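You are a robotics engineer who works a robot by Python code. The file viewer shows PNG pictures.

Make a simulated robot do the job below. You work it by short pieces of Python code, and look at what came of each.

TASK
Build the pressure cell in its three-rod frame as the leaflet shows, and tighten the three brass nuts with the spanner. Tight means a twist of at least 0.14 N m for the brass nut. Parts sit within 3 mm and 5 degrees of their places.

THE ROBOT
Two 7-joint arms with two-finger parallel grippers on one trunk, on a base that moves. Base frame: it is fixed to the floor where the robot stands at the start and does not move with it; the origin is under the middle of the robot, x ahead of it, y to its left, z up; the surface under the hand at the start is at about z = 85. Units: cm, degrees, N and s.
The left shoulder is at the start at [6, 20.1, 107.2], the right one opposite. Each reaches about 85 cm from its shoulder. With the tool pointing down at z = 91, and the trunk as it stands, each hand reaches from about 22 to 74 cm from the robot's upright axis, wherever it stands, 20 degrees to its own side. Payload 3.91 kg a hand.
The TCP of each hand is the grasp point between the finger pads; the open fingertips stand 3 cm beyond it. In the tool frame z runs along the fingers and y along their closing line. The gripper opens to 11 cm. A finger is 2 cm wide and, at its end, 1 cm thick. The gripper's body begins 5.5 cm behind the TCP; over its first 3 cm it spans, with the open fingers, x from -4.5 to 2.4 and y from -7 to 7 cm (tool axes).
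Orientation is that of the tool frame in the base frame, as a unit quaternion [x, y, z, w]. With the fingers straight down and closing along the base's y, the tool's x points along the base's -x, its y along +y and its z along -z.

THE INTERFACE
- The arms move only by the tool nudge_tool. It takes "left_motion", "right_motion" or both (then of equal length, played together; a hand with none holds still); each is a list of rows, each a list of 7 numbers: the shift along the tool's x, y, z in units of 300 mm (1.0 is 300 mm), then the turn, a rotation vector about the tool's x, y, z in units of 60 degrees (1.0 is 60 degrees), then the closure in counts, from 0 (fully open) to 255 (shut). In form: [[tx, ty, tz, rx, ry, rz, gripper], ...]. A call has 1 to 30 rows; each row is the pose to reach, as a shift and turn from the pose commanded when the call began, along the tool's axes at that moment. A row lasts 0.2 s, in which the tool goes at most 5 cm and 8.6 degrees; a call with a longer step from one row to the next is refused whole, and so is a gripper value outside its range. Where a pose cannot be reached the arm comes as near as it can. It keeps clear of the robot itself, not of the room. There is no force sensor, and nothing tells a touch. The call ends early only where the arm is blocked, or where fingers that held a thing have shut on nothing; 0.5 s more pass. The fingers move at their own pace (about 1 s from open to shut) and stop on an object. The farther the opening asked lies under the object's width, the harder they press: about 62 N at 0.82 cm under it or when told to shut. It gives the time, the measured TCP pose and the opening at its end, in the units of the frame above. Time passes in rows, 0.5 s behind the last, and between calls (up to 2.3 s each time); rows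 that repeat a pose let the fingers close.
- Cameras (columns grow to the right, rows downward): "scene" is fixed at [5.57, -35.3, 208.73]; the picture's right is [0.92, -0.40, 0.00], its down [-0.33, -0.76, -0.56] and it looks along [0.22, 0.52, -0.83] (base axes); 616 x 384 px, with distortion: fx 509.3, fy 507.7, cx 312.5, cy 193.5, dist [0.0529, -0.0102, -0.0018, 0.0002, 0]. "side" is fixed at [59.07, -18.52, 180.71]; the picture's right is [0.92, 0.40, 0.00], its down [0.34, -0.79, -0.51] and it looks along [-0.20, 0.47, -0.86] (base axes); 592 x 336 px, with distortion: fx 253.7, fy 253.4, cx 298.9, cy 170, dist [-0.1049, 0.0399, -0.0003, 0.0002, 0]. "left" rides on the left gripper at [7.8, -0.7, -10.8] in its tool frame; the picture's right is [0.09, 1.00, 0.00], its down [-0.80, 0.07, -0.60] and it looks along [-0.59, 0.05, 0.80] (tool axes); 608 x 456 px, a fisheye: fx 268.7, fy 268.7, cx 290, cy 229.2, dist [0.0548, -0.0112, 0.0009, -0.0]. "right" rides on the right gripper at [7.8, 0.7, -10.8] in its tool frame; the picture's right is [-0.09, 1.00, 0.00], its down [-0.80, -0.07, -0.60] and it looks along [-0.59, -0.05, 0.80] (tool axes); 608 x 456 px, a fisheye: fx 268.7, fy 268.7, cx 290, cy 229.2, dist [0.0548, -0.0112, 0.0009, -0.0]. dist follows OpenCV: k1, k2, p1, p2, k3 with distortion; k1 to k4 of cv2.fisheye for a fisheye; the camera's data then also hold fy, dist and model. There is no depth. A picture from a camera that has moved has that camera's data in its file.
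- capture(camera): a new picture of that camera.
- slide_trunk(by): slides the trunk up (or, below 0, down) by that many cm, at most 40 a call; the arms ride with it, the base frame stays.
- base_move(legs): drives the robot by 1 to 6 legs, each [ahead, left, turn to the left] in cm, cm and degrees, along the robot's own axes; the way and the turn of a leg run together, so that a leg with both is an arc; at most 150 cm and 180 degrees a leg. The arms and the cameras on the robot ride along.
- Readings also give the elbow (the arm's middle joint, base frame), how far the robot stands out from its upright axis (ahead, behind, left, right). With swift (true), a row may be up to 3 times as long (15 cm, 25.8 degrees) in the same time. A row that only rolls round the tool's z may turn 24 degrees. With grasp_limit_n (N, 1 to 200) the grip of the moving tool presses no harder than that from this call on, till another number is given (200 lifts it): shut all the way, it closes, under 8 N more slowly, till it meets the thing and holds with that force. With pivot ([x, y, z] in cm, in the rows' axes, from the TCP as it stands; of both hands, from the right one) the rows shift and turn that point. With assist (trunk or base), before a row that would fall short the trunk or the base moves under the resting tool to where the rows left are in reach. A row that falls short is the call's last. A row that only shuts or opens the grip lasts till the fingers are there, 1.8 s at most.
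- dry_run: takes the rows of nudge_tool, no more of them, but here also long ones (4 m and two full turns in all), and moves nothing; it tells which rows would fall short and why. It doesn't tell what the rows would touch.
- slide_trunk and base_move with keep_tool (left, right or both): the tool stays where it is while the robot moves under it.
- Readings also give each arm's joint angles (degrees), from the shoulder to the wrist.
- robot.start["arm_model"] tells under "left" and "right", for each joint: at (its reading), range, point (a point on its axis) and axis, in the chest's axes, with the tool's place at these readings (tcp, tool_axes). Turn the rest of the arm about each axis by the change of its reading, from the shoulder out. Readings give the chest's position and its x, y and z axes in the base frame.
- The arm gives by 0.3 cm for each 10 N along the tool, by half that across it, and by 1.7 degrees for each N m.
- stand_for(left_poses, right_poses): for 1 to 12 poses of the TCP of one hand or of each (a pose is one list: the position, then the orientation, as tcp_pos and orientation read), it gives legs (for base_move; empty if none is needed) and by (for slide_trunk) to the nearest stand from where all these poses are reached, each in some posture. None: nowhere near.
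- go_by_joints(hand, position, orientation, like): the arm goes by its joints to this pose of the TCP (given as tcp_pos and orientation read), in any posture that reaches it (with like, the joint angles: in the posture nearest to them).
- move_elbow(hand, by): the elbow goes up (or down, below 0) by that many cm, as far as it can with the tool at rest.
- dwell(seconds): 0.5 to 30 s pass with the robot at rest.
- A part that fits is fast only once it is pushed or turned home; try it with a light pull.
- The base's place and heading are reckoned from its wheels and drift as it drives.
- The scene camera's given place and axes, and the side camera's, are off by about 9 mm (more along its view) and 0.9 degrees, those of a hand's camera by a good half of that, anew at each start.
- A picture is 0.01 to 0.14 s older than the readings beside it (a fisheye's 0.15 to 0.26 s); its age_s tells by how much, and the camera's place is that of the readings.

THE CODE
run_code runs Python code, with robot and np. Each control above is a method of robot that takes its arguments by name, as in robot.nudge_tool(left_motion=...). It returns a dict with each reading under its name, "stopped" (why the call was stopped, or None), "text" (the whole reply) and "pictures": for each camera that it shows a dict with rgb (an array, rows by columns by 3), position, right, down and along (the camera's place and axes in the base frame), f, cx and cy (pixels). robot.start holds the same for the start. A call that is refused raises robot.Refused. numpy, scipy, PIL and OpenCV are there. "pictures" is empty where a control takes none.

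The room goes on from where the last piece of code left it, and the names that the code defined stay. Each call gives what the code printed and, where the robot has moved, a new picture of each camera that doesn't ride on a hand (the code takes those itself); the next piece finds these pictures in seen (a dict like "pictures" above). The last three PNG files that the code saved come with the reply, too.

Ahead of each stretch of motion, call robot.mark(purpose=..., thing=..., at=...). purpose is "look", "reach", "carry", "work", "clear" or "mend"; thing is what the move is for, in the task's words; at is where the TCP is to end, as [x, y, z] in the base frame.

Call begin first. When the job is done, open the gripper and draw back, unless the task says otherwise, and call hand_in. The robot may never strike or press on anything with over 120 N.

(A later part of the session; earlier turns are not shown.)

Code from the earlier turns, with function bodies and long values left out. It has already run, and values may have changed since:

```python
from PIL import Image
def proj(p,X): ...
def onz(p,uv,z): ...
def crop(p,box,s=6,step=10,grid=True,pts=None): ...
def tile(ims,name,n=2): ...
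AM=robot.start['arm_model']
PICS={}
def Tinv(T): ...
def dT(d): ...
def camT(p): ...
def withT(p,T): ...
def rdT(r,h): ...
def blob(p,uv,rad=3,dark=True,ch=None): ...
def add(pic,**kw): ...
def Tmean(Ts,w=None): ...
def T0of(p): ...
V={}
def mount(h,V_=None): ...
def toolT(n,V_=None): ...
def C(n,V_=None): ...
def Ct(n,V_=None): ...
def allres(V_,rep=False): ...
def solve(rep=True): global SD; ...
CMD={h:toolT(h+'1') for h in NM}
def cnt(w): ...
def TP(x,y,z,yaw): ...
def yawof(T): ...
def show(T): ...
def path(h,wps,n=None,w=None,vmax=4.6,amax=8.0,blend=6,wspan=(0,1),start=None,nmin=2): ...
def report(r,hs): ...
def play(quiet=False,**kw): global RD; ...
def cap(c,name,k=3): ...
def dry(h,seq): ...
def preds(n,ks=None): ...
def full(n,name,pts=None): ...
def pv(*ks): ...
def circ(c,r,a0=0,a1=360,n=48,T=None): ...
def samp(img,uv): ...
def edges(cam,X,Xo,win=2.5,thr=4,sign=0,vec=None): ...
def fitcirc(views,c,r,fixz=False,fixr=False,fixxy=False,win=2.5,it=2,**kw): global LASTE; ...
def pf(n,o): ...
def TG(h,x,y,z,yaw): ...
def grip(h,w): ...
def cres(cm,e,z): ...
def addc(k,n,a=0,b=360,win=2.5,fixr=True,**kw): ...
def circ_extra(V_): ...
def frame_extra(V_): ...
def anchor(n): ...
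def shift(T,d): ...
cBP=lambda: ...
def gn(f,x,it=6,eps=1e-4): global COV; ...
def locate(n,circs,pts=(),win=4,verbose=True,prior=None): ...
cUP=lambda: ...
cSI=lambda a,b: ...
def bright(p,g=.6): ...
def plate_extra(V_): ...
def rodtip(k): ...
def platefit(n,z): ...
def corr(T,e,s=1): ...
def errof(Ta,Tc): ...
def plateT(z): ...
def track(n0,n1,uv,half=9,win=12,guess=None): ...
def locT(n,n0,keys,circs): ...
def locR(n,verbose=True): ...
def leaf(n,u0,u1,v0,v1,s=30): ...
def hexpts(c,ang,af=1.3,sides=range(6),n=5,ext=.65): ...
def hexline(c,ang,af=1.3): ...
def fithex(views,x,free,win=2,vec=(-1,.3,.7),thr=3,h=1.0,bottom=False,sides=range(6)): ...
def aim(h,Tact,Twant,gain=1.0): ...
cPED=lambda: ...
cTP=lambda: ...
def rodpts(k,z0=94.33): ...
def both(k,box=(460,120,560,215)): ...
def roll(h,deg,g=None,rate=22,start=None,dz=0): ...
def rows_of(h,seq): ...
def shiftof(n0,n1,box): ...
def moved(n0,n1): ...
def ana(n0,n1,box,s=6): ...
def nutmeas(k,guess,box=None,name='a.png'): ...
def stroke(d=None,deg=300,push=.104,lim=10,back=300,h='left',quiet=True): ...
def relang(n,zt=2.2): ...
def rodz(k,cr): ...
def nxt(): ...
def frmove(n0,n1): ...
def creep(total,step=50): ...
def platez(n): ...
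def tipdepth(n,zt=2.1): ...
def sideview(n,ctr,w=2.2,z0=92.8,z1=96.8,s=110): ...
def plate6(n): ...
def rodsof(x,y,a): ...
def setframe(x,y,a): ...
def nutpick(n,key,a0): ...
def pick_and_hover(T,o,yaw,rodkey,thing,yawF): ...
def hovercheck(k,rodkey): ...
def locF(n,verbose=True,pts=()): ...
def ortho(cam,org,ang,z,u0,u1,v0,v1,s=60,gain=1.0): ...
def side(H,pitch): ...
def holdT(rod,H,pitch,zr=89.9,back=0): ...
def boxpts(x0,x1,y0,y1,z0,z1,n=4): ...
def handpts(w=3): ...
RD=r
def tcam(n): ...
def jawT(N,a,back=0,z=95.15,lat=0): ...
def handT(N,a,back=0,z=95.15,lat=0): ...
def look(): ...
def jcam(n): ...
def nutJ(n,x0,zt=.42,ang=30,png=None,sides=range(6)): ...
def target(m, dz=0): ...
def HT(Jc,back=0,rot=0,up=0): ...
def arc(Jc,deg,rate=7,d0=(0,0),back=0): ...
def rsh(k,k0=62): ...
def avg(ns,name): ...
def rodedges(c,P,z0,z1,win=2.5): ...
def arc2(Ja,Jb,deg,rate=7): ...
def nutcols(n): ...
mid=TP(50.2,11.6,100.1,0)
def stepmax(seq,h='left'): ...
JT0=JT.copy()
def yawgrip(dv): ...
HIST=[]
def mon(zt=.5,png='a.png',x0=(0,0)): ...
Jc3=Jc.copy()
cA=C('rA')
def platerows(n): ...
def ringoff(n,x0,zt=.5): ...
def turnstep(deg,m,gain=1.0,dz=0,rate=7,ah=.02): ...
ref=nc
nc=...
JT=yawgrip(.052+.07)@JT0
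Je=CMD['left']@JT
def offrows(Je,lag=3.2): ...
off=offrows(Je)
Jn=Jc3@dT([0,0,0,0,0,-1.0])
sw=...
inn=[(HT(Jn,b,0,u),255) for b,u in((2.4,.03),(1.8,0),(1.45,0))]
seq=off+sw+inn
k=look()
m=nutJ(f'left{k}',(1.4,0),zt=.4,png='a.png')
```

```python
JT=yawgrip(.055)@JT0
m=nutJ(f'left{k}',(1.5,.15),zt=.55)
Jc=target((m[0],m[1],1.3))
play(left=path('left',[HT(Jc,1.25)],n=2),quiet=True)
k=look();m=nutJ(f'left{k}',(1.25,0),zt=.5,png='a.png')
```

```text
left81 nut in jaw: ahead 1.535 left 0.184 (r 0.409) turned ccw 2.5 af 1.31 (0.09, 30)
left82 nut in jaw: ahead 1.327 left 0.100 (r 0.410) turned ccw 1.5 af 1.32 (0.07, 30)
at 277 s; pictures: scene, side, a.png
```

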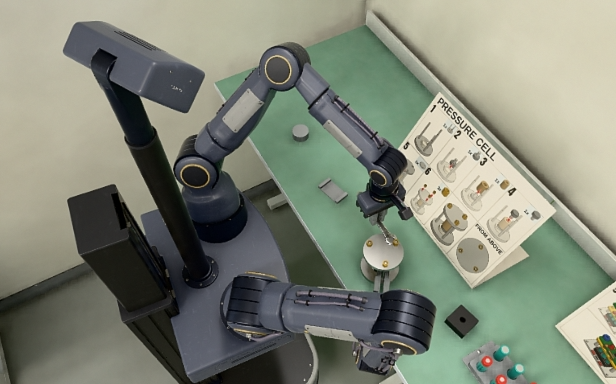

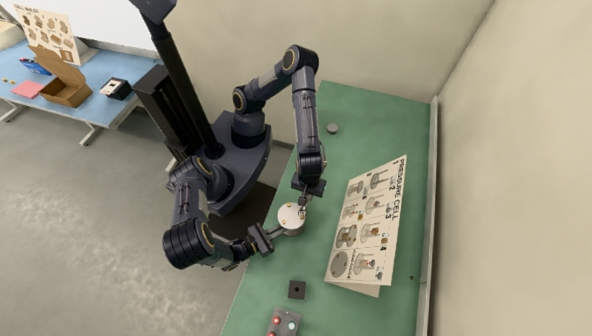

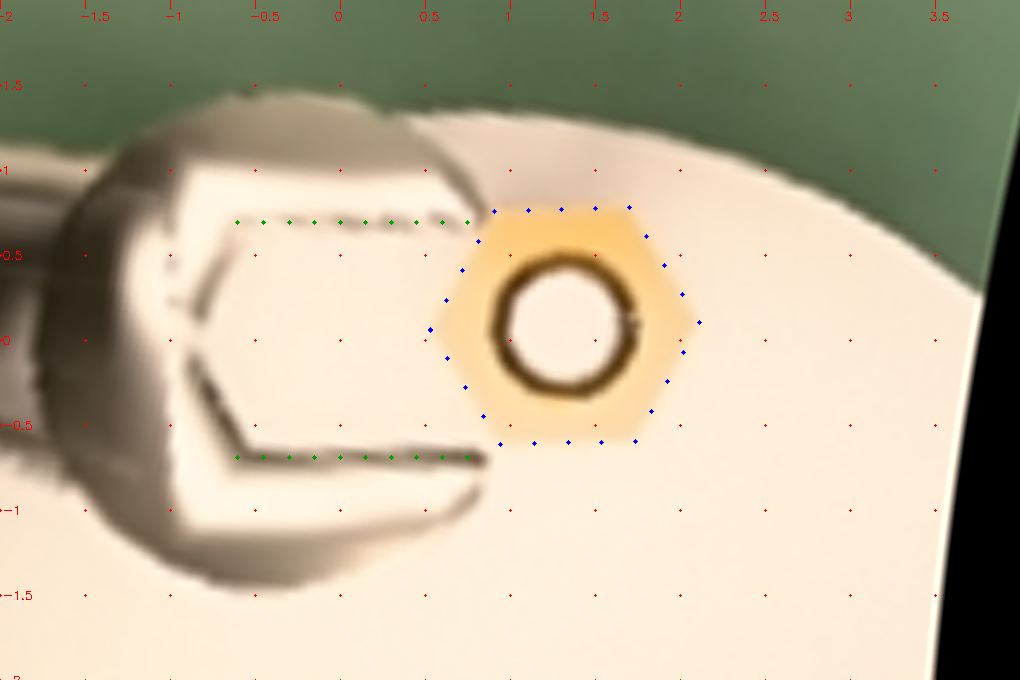

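```python
def enter(m,ang=0,zt=.5,to=.75):
    Jc=target((m[0],m[1]-.0065*(m[2]-ang),ang))
    play(left=[(HT(Jc,b),255) for b in(m[0]-.01,min(m[0]-.07,1.3),1.02,to)],quiet=True)
    k=look();m=nutJ(f'left{k}',(to+.1,0),zt=zt,png='a.png');print(k,nutcols(f'right{k}'));return k,m
k,m=enter(m,.7)
```

```text
left83 nut in jaw: ahead 1.077 left -0.083 (r 0.412) turned ccw -14.8 af 1.32 (0.13, 29)
83 [[210.41, 93.53, 397.42], [274.93, 111.32, 811.42], [308.8, 78.6, 326.2]]
at 278 s; pictures: scene, side, a.png
```

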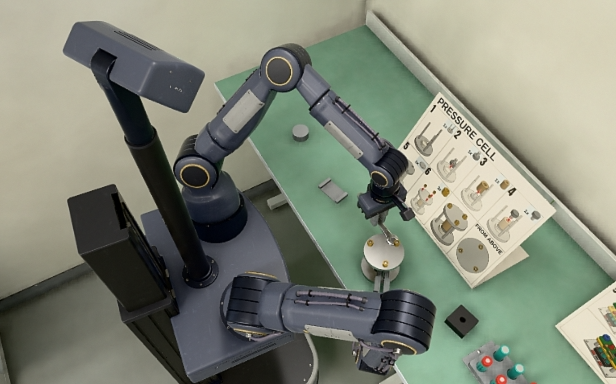

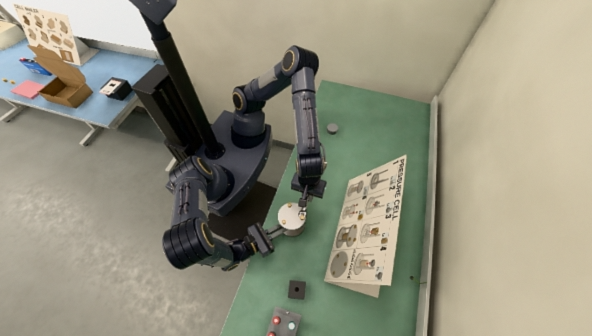

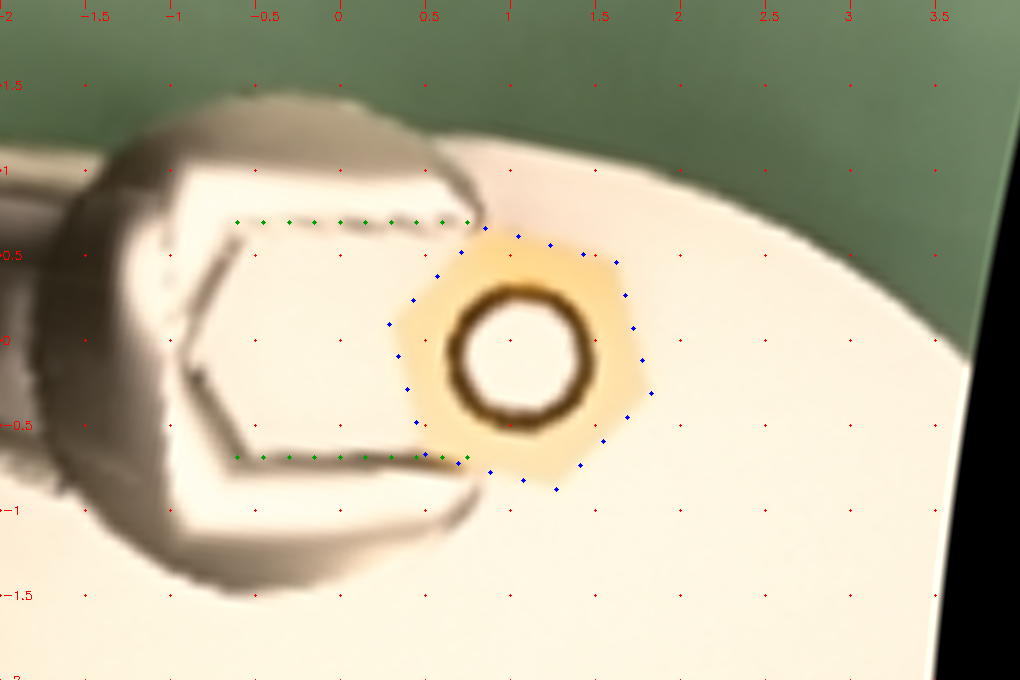

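```python
Jc=target((m[0],-.05,-14.8))
robot.mark(purpose='mend',thing='line the spanner up with the third brass nut',at=HT(Jc,1.22)[:3,3].round(1).tolist())
J0=target((m[0],0,0))
play(left=[(HT(J0,m[0]+.15,1.5),255),(HT(Jc,1.25,-9),255),(HT(Jc,1.25,-3),255),(HT(Jc,1.22,0),255)],quiet=True)
k=look();m=nutJ(f'left{k}',(1.15,0),zt=.5,png='a.png');print(k,nutcols(f'right{k}'))
```

```text
left84 nut in jaw: ahead 1.053 left -0.082 (r 0.409) turned ccw -16.8 af 1.33 (0.11, 28)
84 [[211.79, 92.83, 391.57], [275.1, 111.31, 817.0], [310.67, 78.61, 367.8]]
at 279 s; pictures: scene, side, a.png
```

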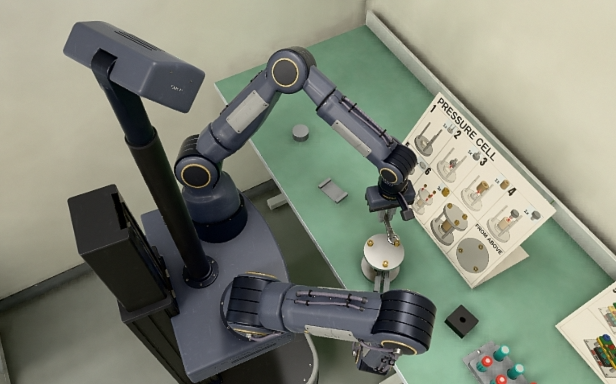

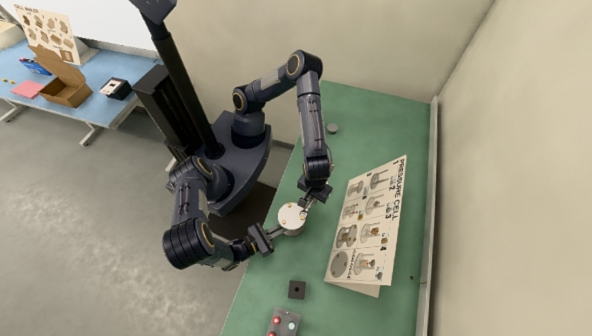

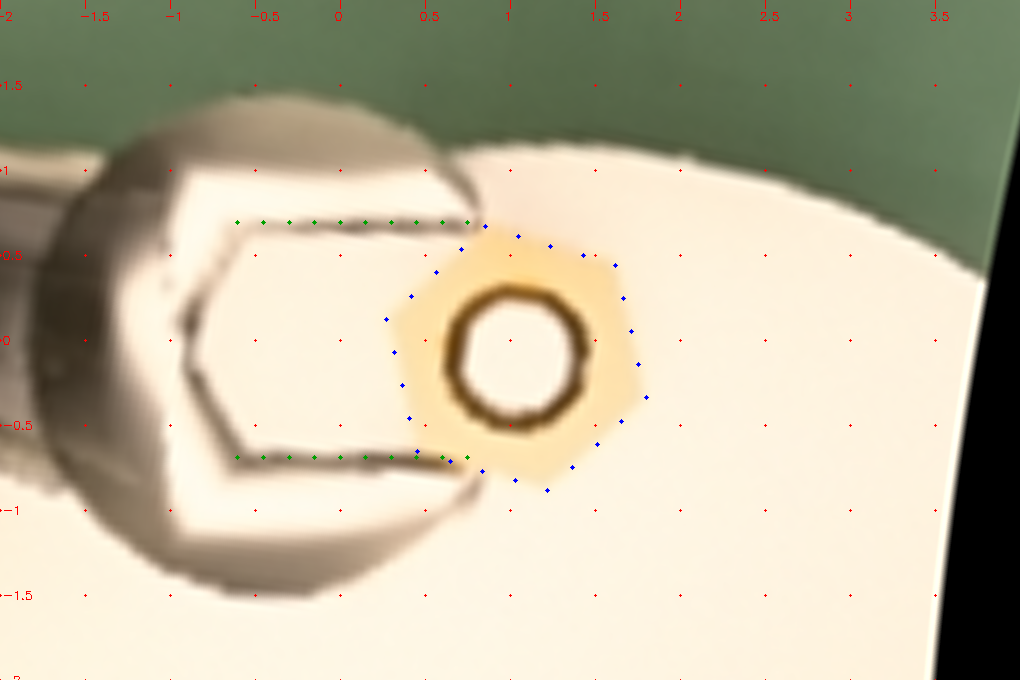

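```python
def hook(Nc,x,y,al,up=0): return Nc@dT([x,-y,-up,0,0,-al])@dT([-.82,-.67,0,0,0,0])@Tinv(JT)
def tipof(m):
    a=np.radians(-m[2]);d=np.array([.82-m[0],-.67-m[1]]);return np.round([np.cos(a)*d[0]-np.sin(a)*d[1],np.sin(a)*d[0]+np.cos(a)*d[1],-m[2]],3)
print(tipof(m))
Nc=target((m[0]-.1,m[1],m[2]),dz=-.05)
robot.mark(purpose='mend',thing='line the spanner up with the third brass nut',at=hook(Nc,-.45,-.92,15)[:3,3].round(1).tolist())
play(left=[(hook(Nc,*p),255) for p in((-.45,-.85,18),(-.7,-1.0,20.5),(-.55,-.96,17.5),(-.47,-.92,15))],quiet=True)
k=look();m=nutJ(f'left{k}',(1.5,0),zt=.5,png='a.png',ang=15);print(k,tipof(m),nutcols(f'right{k}'))
```

```text
[-0.053 -0.631 16.85 ]
left85 nut in jaw: ahead 1.438 left 0.132 (r 0.407) turned ccw -17.2 af 1.30 (0.08, 30)
85 [-0.353 -0.949 17.218] [[211.84, 92.76, 390.57], [275.1, 111.34, 814.0], [309.93, 78.27, 389.31]]
at 281 s; pictures: scene, side, a.png
```

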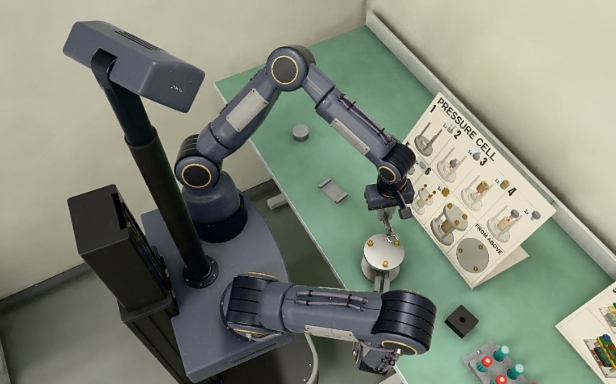

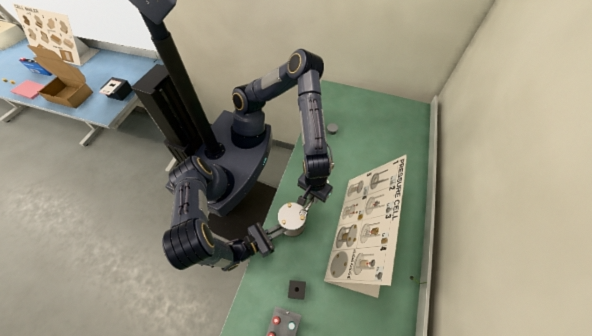

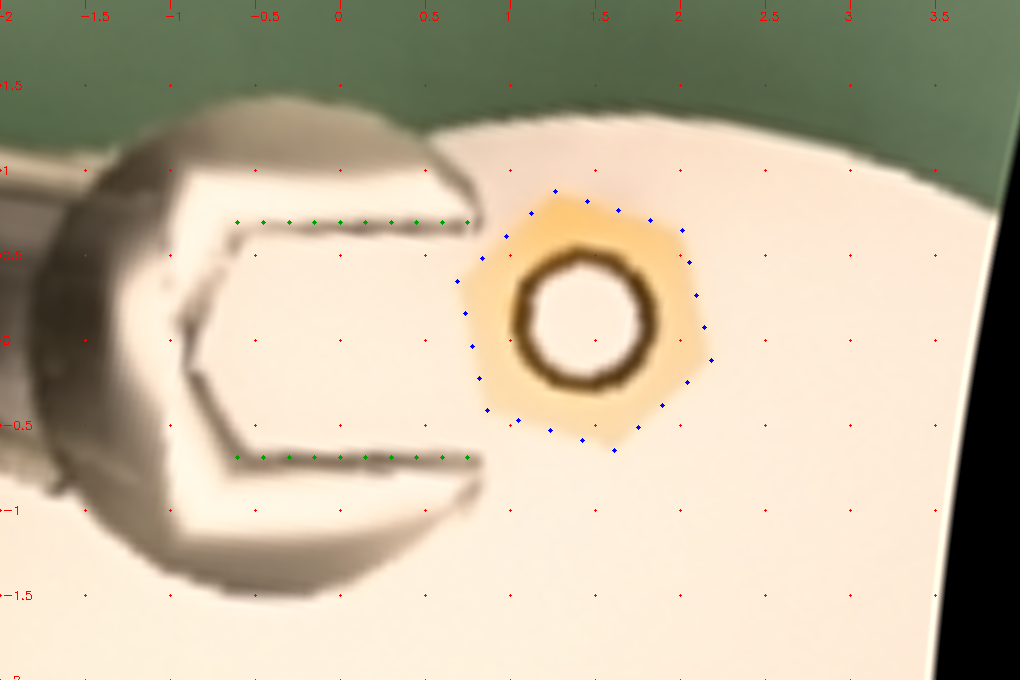

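```python
JT=yawgrip(.042)@JT0
m=nutJ(f'left{k}',(1.45,.13),zt=.5,ang=15);print(tipof(m))
HK=[(-.30,-.79,14),(-.25,-.59,11),(-.22,-.55,7),(-.17,-.58,3),(-.05,-.64,.5),(.1,-.66,0)]
Nc=target(m)
play(left=[(hook(Nc,*p),255) for p in HK],quiet=True)
k=look();m=nutJ(f'left{k}',(.8,0),zt=.5,png='a.png');print(k,tipof(m),nutcols(f'right{k}'))
```

```text
left85 nut in jaw: ahead 1.441 left 0.148 (r 0.407) turned ccw -17.1 af 1.30 (0.07, 30)
[-0.353 -0.964 17.084]
left86 nut in jaw: ahead 0.751 left -0.036 (r 0.407) turned ccw 0.4 af 1.32 (0.29, 30)
86 [ 0.064 -0.634 -0.446] [[211.85, 92.68, 387.55], [275.36, 111.68, 790.61], [311.69, 78.34, 364.38]]
at 282 s; pictures: scene, side, a.png
```

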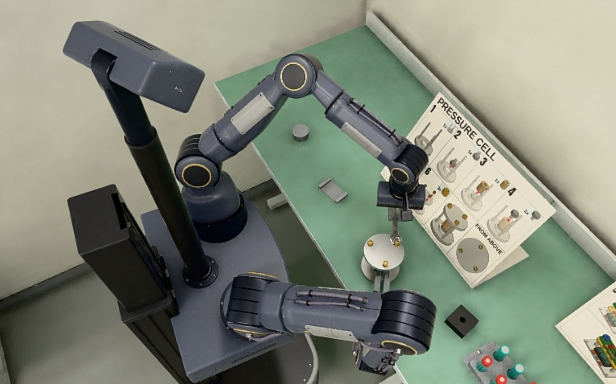

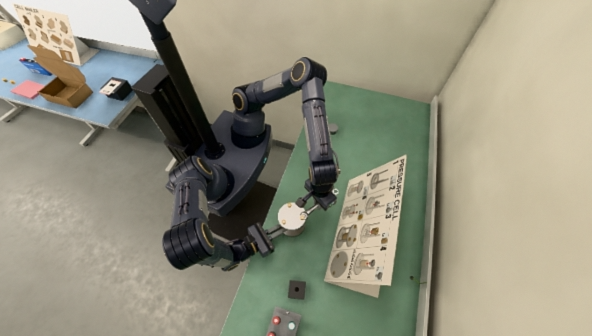

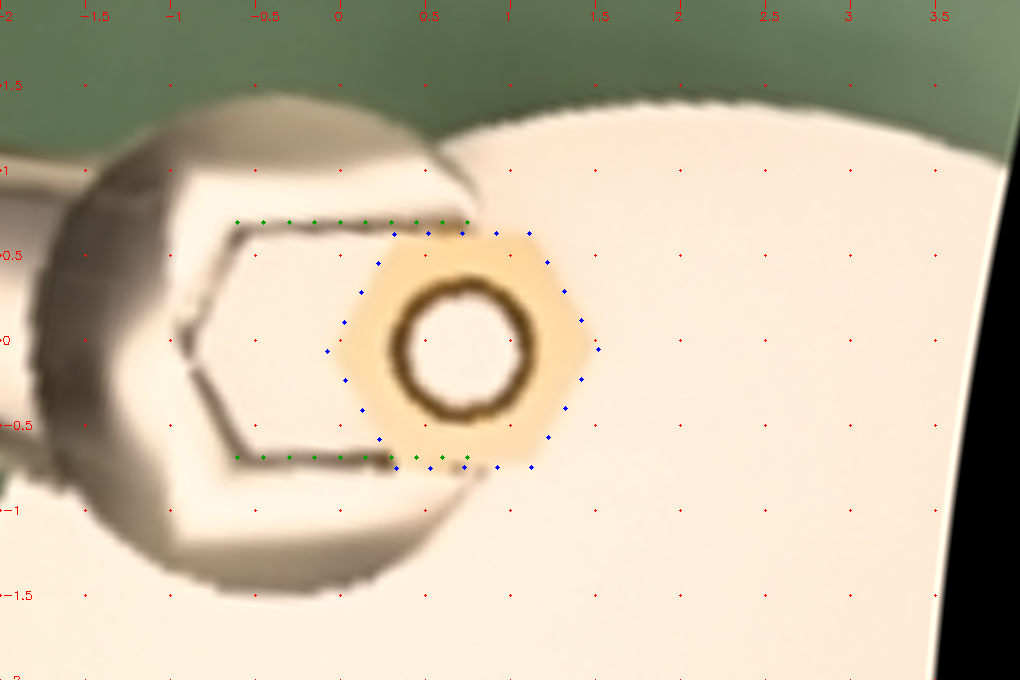

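```python
Jc=target((m[0]-.03,m[1],0));print(show(Jc))
robot.mark(purpose='work',thing='tighten the third brass nut with the spanner',at=HT(Jc,0,60)[:3,3].round(1).tolist())
ref=nutcols(f'right{k}')
play(left=[(HT(Jc,b),255) for b in(.45,.1)]+arc(Jc,17),quiet=True)
k,m,nc=mon();print('   plate',platerows(f'right{k}'))
loaded=lambda:abs(m[1])>.13 or abs(nc[0][0]-ref[0][0])>.8 or RD['left_width']>1.35
for i in range(4):
    if loaded(): break
    turnstep(15,m,gain=.5,dz=.02)
    k,m,nc=mon(x0=m[:2]);print('   plate',platerows(f'right{k}'))
Image.fromarray(crop(PICS[f'right{k}'],(170,40,370,160),5,20)).save('b.png');full(f'left{k}','c.png',pts=[])
```

```text
[47.59, 11.59, 95.31, 75.73, -0.45, -0.15]
left87 nut in jaw: ahead -0.055 left 0.031 (r 0.400) turned ccw 3.5 af 1.39 (0.16, 30)
87 yaw cmd 43.4 rd-cmd [-0.62 -0.72 -0.14 -0.3   0.24  0.06] pivot [47.64 11.62] w 1.32 0.76 nuts [[211.87, 92.68], [275.05, 112.03], [312.46, 78.63]] R [-0.32 -0.42  0.1  -0.41]
   plate [-0.2, 1.6, 2.08, 0.96, -0.11, -1.2]
left88 nut in jaw: ahead -0.058 left 0.068 (r 0.402) turned ccw 5.3 af 1.37 (0.2, 30)
88 yaw cmd 28.4 rd-cmd [-0.64 -0.68 -0.04 -0.25  0.12  0.07] pivot [47.73 11.64] w 1.32 0.76 nuts [[211.89, 92.71], [275.21, 112.02], [311.03, 78.99]] R [-0.32 -0.42  0.1  -0.15]
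   plate [-0.27, 1.51, 2.09, 1.01, 0.1, -1.54]
left89 nut in jaw: ahead 0.002 left 0.062 (r 0.406) turned ccw 3.9 af 1.33 (0.18, 30)
89 yaw cmd 13.4 rd-cmd [-0.64 -0.67 -0.13 -0.28  0.11  0.11] pivot [47.75 11.62] w 1.32 0.77 nuts [[211.91, 92.7], [275.19, 112.02], [309.13, 79.01]] R [-0.32 -0.42  0.1  -0.29]
   plate [-0.22, 1.43, 1.97, 1.12, 0.28, -1.42]
left90 nut in jaw: ahead 0.014 left 0.090 (r 0.409) turned ccw 3.2 af 1.33 (0.18, 30)
90 yaw cmd -1.6 rd-cmd [-0.49 -0.62 -0.17 -0.09  0.33  0.04] pivot [47.76 11.57] w 1.32 0.76 nuts [[211.91, 92.66], [275.1, 111.97], [308.27, 78.77]] R [-0.32 -0.42  0.1  -0.29]
   plate [-0.22, 1.55, 2.02, 1.22, 0.35, -1.44]
left91 nut in jaw: ahead 0.019 left 0.071 (r 0.411) turned ccw 5.1 af 1.31 (0.18, 30)
91 yaw cmd -16.6 rd-cmd [-0.64 -0.79  0.02 -0.4   0.48  0.38] pivot [47.74 11.55] w 1.32 0.76 nuts [[211.9, 92.66], [274.97, 111.92], [307.94, 78.34]] R [-0.32 -0.42  0.1  -0.29]
   plate [-0.2, 1.38, 2.18, 1.32, 0.59, -1.43]
at 288 s; pictures: scene, side, a.png, b.png, c.png
```

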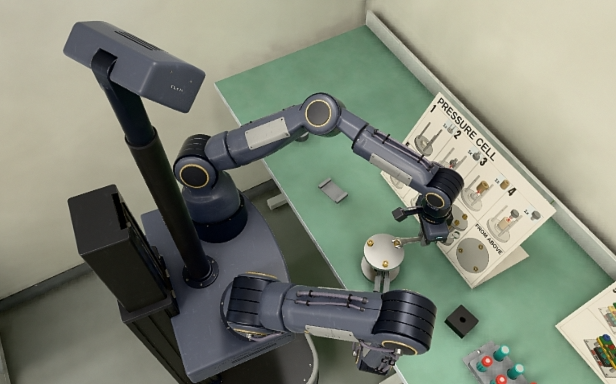

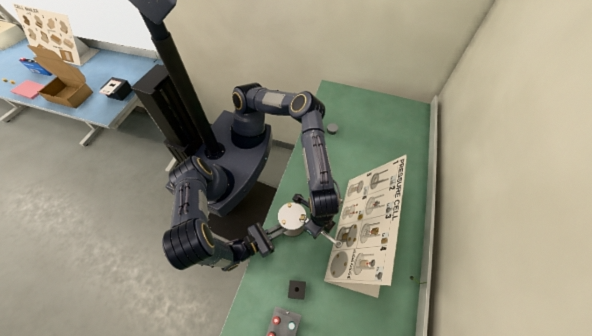

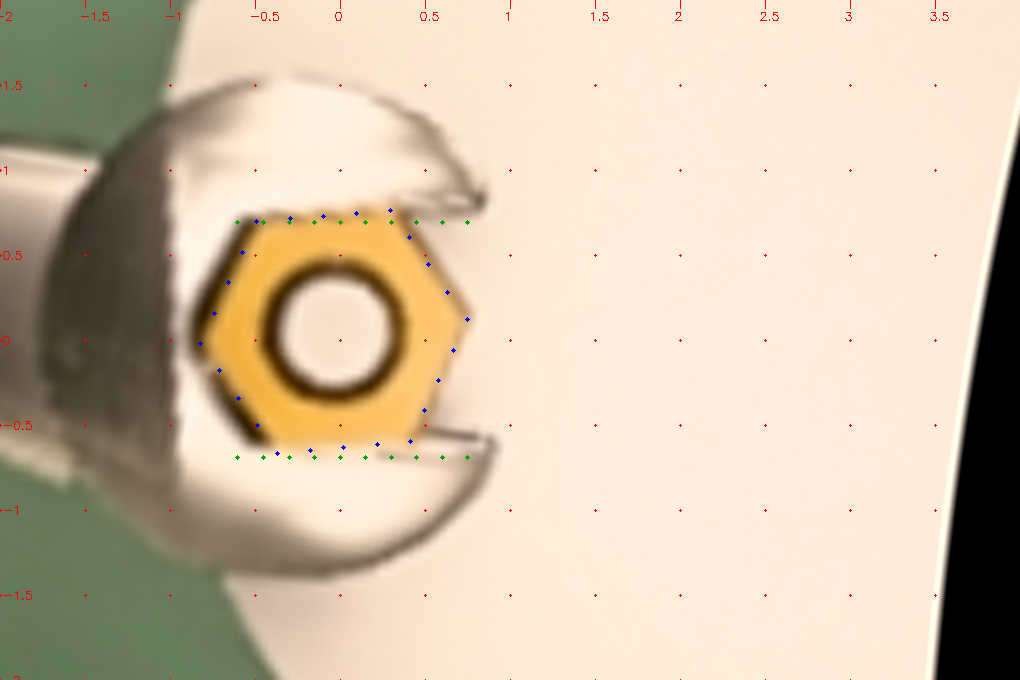

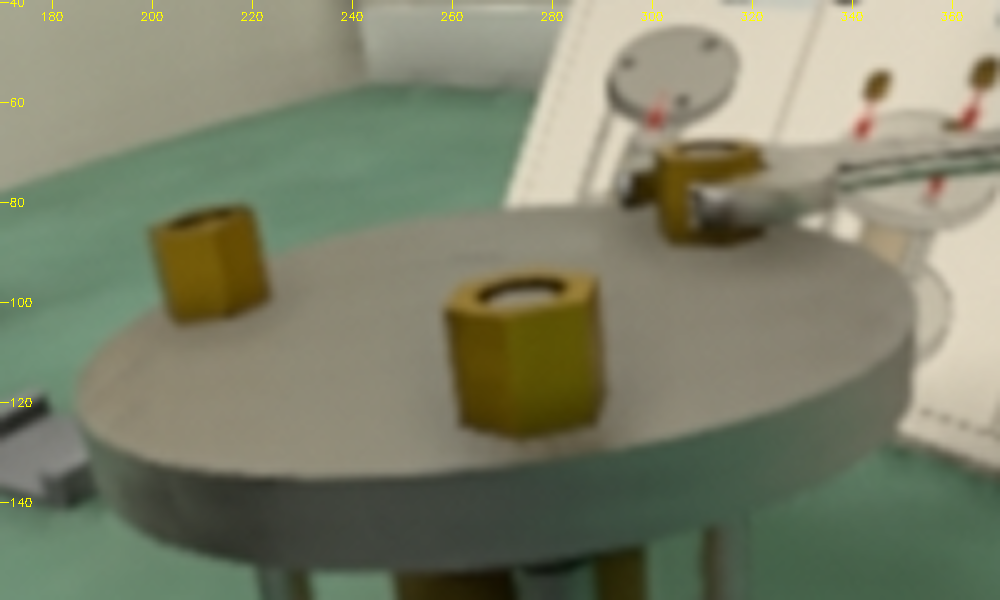

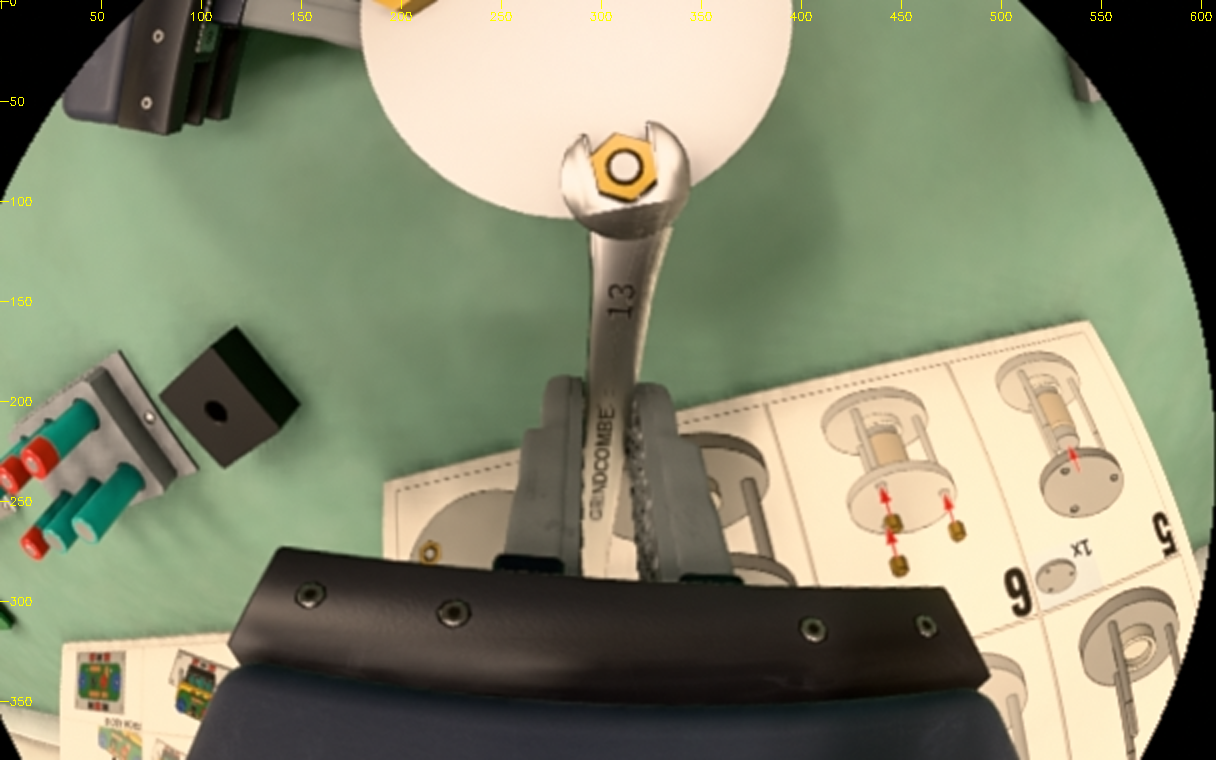

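```python
tile([crop(PICS[f'right{j}'],(290,60,330,96),10,5) for j in(60,67,81,85,88,91)],'a.png',3)
tile([crop(PICS[f'right{j}'],(250,88,300,160),8,5) for j in(60,67,81,85,88,91)],'b.png',3)
tile([crop(PICS[f'right{j}'],(178,75,228,125),8,5) for j in(60,67,81,85,88,91)],'c.png',3)
```

```text
at 288 s; pictures: a.png, b.png, c.png
```

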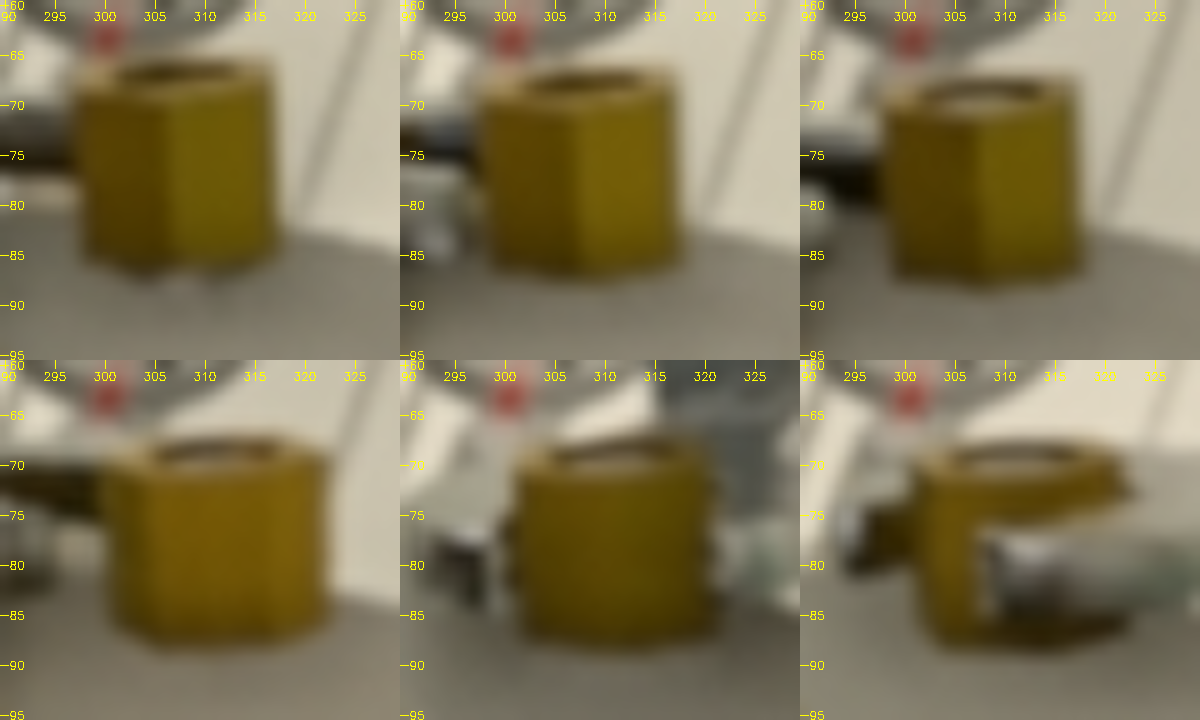

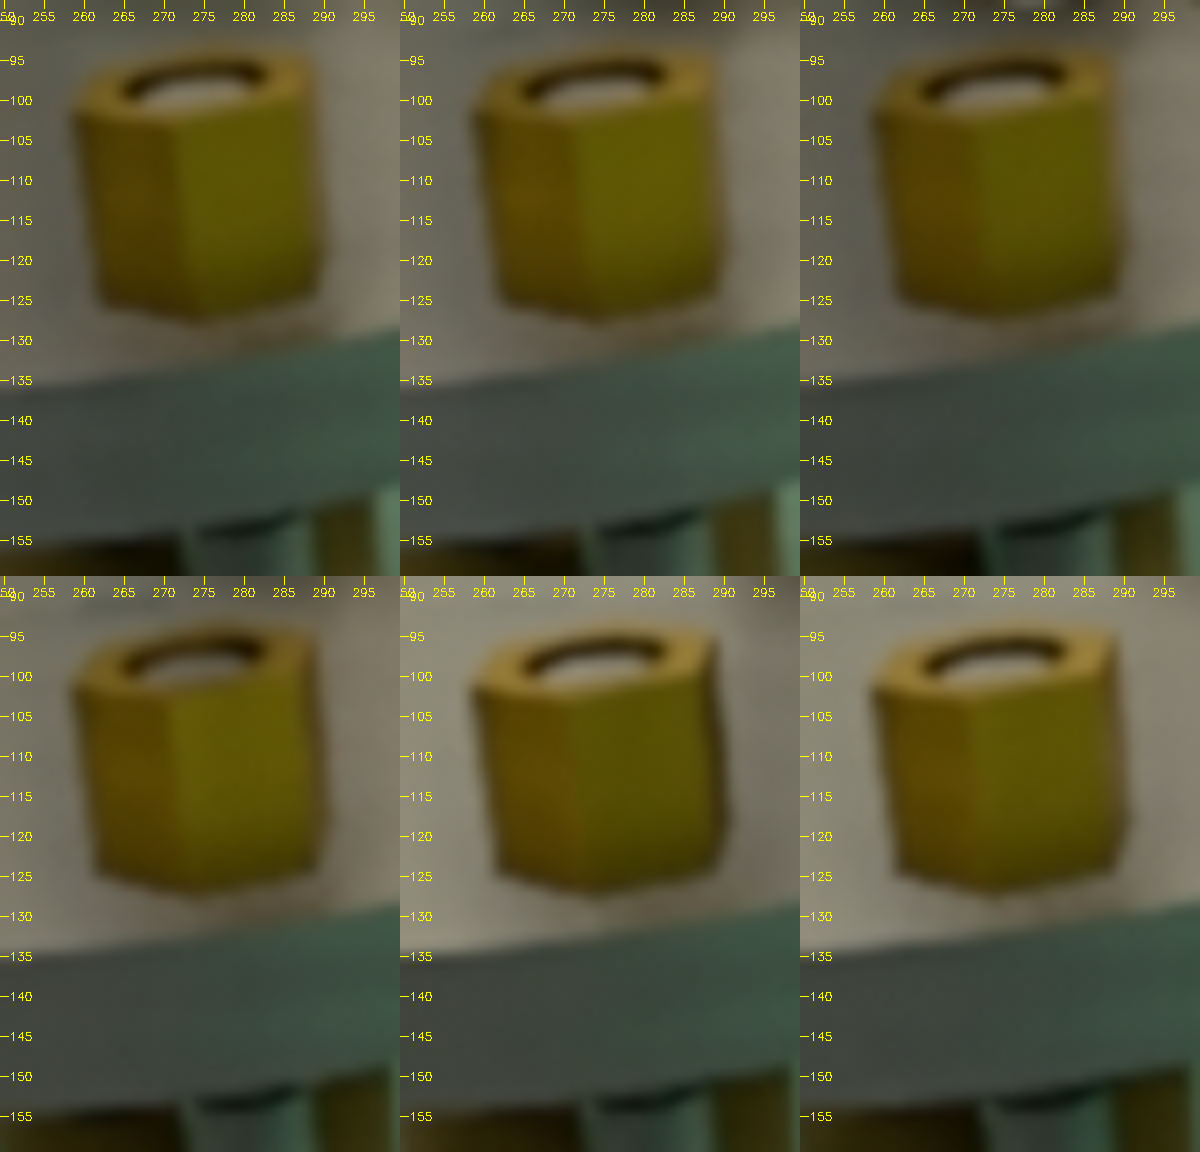

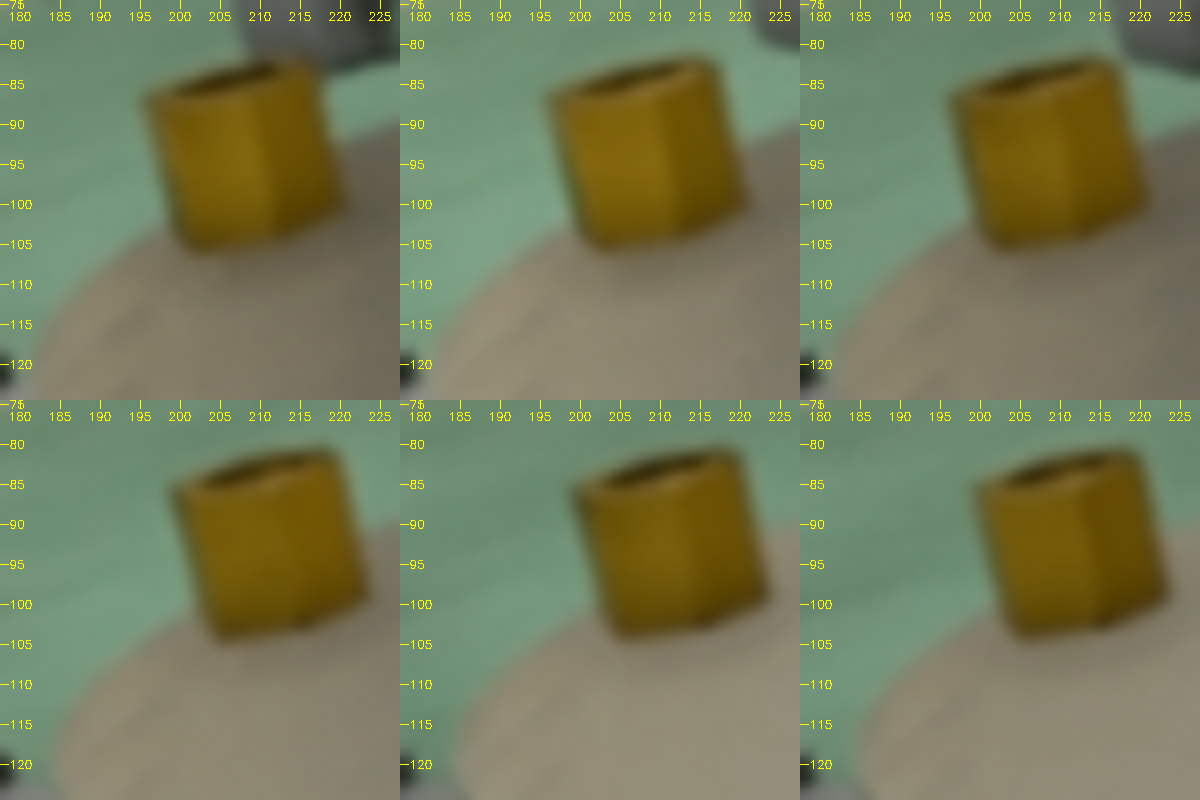

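```python
for i in range(6):
    if loaded(): break
    turnstep(12,m,gain=.4,ah=.1)
    k,m,nc=mon(x0=m[:2],zt=.4);print('   plate',platerows(f'right{k}'))
Image.fromarray(crop(PICS[f'right{k}'],(170,40,370,160),5,20)).save('b.png');full(f'left{k}','c.png',pts=[])
```

```text
left92 nut in jaw: ahead 0.014 left 0.036 (r 0.414) turned ccw 3.8 af 1.31 (0.14, 30)
92 yaw cmd -28.6 rd-cmd [-0.73 -0.88 -0.03 -0.34  0.51  0.37] pivot [47.82 11.56] w 1.32 0.77 nuts [[211.95, 92.65], [274.94, 111.94], [307.98, 74.99]] R [-0.33 -0.42  0.1  -0.29]
   plate [-0.18, 1.41, 2.03, 1.35, 0.76, -1.41]
left93 nut in jaw: ahead 0.041 left 0.108 (r 0.415) turned ccw 4.3 af 1.30 (0.11, 30)
93 yaw cmd -40.6 rd-cmd [-0.71 -0.77 -0.19 -0.23  0.35  0.55] pivot [47.84 11.48] w 1.33 0.74 nuts [[213.26, 92.32], [275.01, 111.84], [309.42, 74.18]] R [-0.34 -0.41  0.1  -0.26]
   plate [-0.14, 1.75, None, 1.41, 0.64, -1.64]
at 290 s; pictures: scene, side, a.png, b.png, c.png
```

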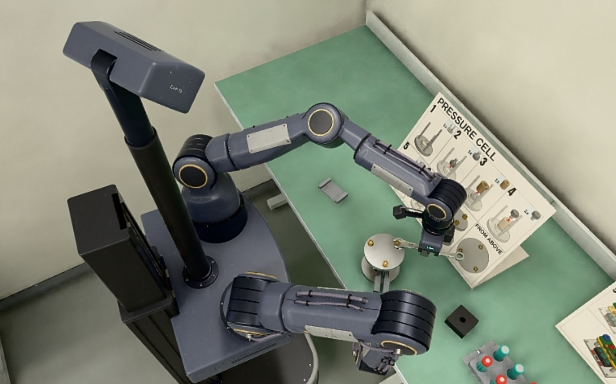

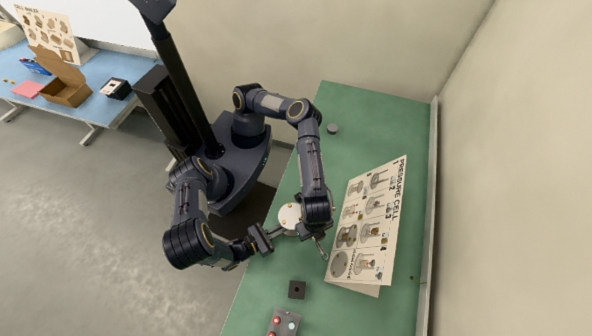

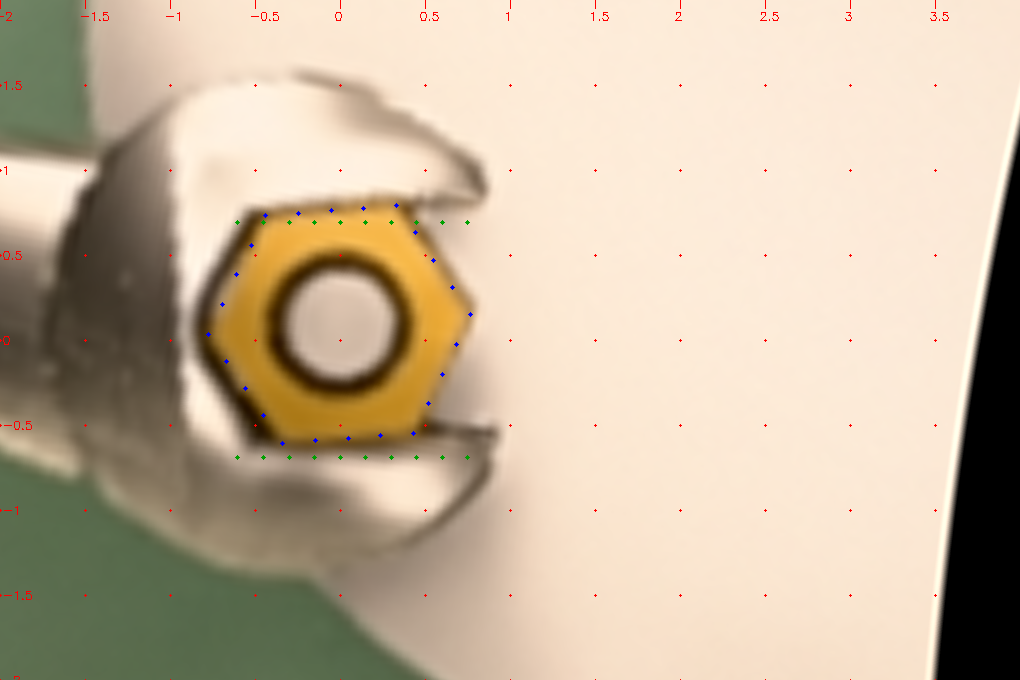

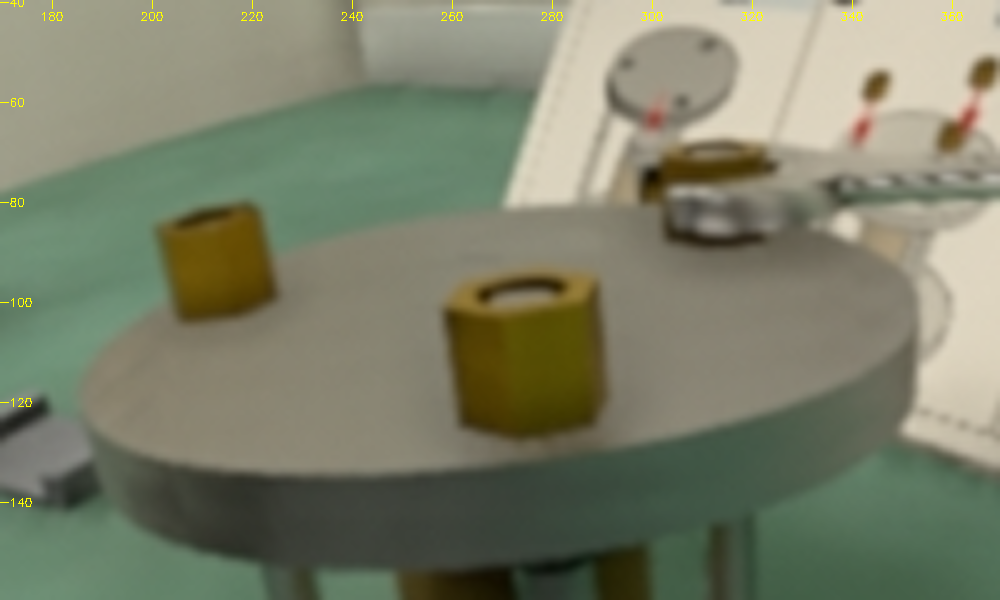

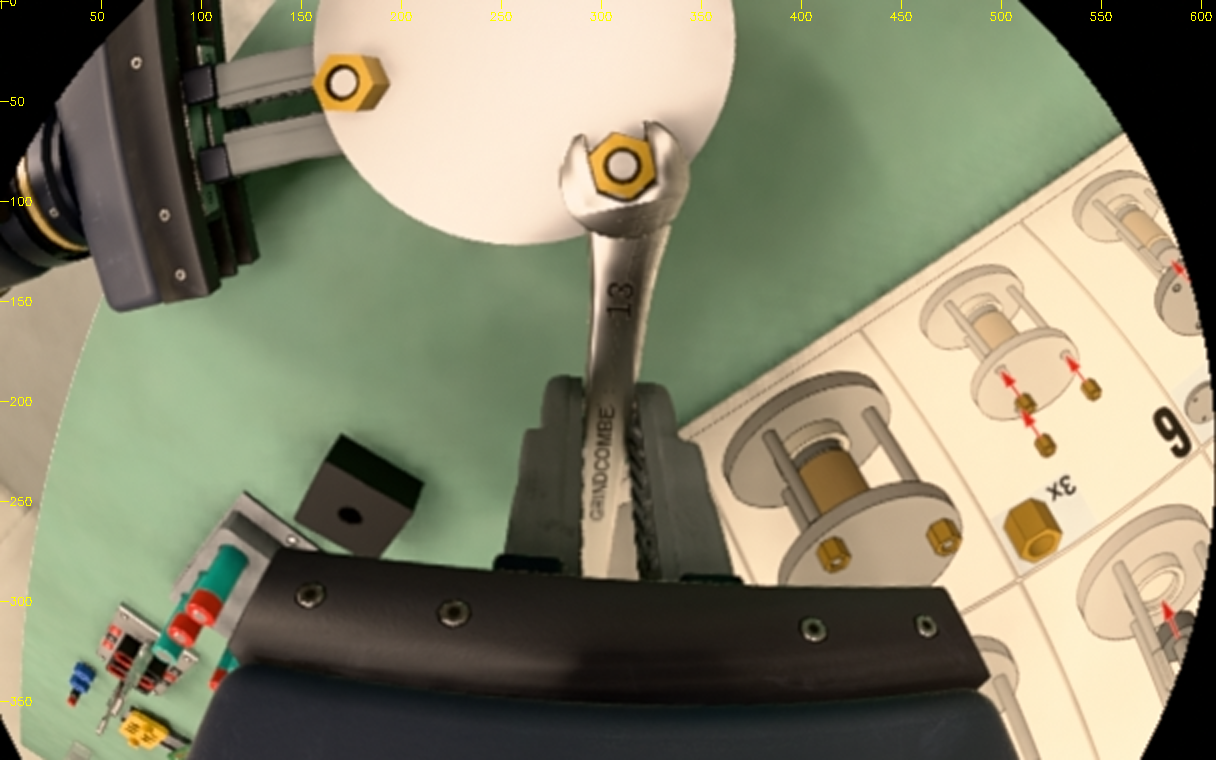

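```python
def otherJ(n,uv,zt=.4):
    c=jcam(n);z=np.r_[onz(c,np.array([uv],float),zt)[0],.41]
    for w in(4,2,1.5):
        e=edges(c,circ(z[:3],z[3],0,360),circ(z[:3],z[3]+.1,0,360),w,6,vec=(1,0,-.6));z[[0,1,3]]=gn(lambda y:cres(c,e,np.array([y[0],y[1],zt,y[2]])),z[[0,1,3]])
    return z,proj(c,z[:3])[0]
def rel(k,m,uv,zt=.4):
    z,uv=otherJ(f'left{k}',uv,zt);a=np.degrees(np.arctan2(z[1]-m[1],z[0]-m[0]));print('  other nut dir %.2f dist %.2f r %.2f | frame minus spanner %.2f, minus nut %.2f'%(a,np.hypot(z[0]-m[0],z[1]-m[1]),z[3],a-np.degrees(m[1]/6.75),a-m[2]));return uv
rel(92,HIST[-2][1],(180,22));uv=rel(93,m,(171,42))
turnstep(4,(0.02,0),gain=0)
k,m,nc=mon(x0=m[:2],zt=.4);uv=rel(k,m,uv+[-1,3])
Image.fromarray(crop(PICS[f'right{k}'],(170,40,370,270),4,20)).save('b.png');full(f'left{k}','c.png',pts=[uv])
```

```text
Traceback (most recent call last):
  File "code119", line 9, in <module>
    rel(92,HIST[-2][1],(180,22));uv=rel(93,m,(171,42))
    ~~~^^^^^^^^^^^^^^^^^^^^^^^^^
  File "code119", line 8, in rel
    z,uv=otherJ(f'left{k}',uv,zt);a=np.degrees(np.arctan2(z[1]-m[1],z[0]-m[0]));print('  other nut dir %.2f dist %.2f r %.2f | frame minus spanner %.2f, minus nut %.2f'%(a,np.hypot(z[0]-m[0],z[1]-m[1]),z[3],a-np.degrees(m[1]/6.75),a-m[2]));return uv
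         ~~~~~~^^^^^^^^^^^^^^^^^^
  File "code119", line 5, in otherJ
    e=edges(c,circ(z[:3],z[3],0,360),circ(z[:3],z[3]+.1,0,360),w,6,vec=(1,0,-.6));z[[0,1,3]]=gn(lambda y:cres(c,e,np.array([y[0],y[1],zt,y[2]])),z[[0,1,3]])
                         ~^^^
IndexError: index 3 is out of bounds for axis 0 with size 2
at 290 s; pictures: none, as the robot has not moved
```

```python
def otherJ(n,uv,zt=.4):
    c=jcam(n);z=np.r_[np.ravel(onz(c,np.array([uv],float),zt)),.41]
    for w in(4,2,1.5):
        e=edges(c,circ(z[:3],z[3],0,360),circ(z[:3],z[3]+.1,0,360),w,6,vec=(1,0,-.6));z[[0,1,3]]=gn(lambda y:cres(c,e,np.array([y[0],y[1],zt,y[2]])),z[[0,1,3]])
    return z,proj(c,z[:3])[0]
rel(92,HIST[-2][1],(178,20));uv=rel(93,m,(171,42))
turnstep(4,(0.02,0),gain=0)
k,m,nc=mon(x0=m[:2],zt=.4);uv=rel(k,m,uv+[-1,3])
Image.fromarray(crop(PICS[f'right{k}'],(170,40,370,270),4,20)).save('b.png');full(f'left{k}','c.png',pts=[uv])
```

```text
other nut dir 47.93 dist 6.50 r 0.41 | frame minus spanner 47.62, minus nut 44.12
  other nut dir 59.46 dist 6.49 r 0.42 | frame minus spanner 58.55, minus nut 55.19
left94 nut in jaw: ahead 0.053 left 0.149 (r 0.417) turned ccw 4.1 af 1.31 (0.11, 30)
94 yaw cmd -44.6 rd-cmd [-0.62 -0.72 -0.07  0.07  0.56  0.11] pivot [47.81 11.46] w 1.33 0.74 nuts [[213.53, 92.21], [275.01, 111.81], [311.27, 73.56]] R [-0.34 -0.41  0.1  -0.26]
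  other nut dir 63.21 dist 6.52 r 0.42 | frame minus spanner 61.95, minus nut 59.15
at 291 s; pictures: scene, side, a.png, b.png, c.png
```

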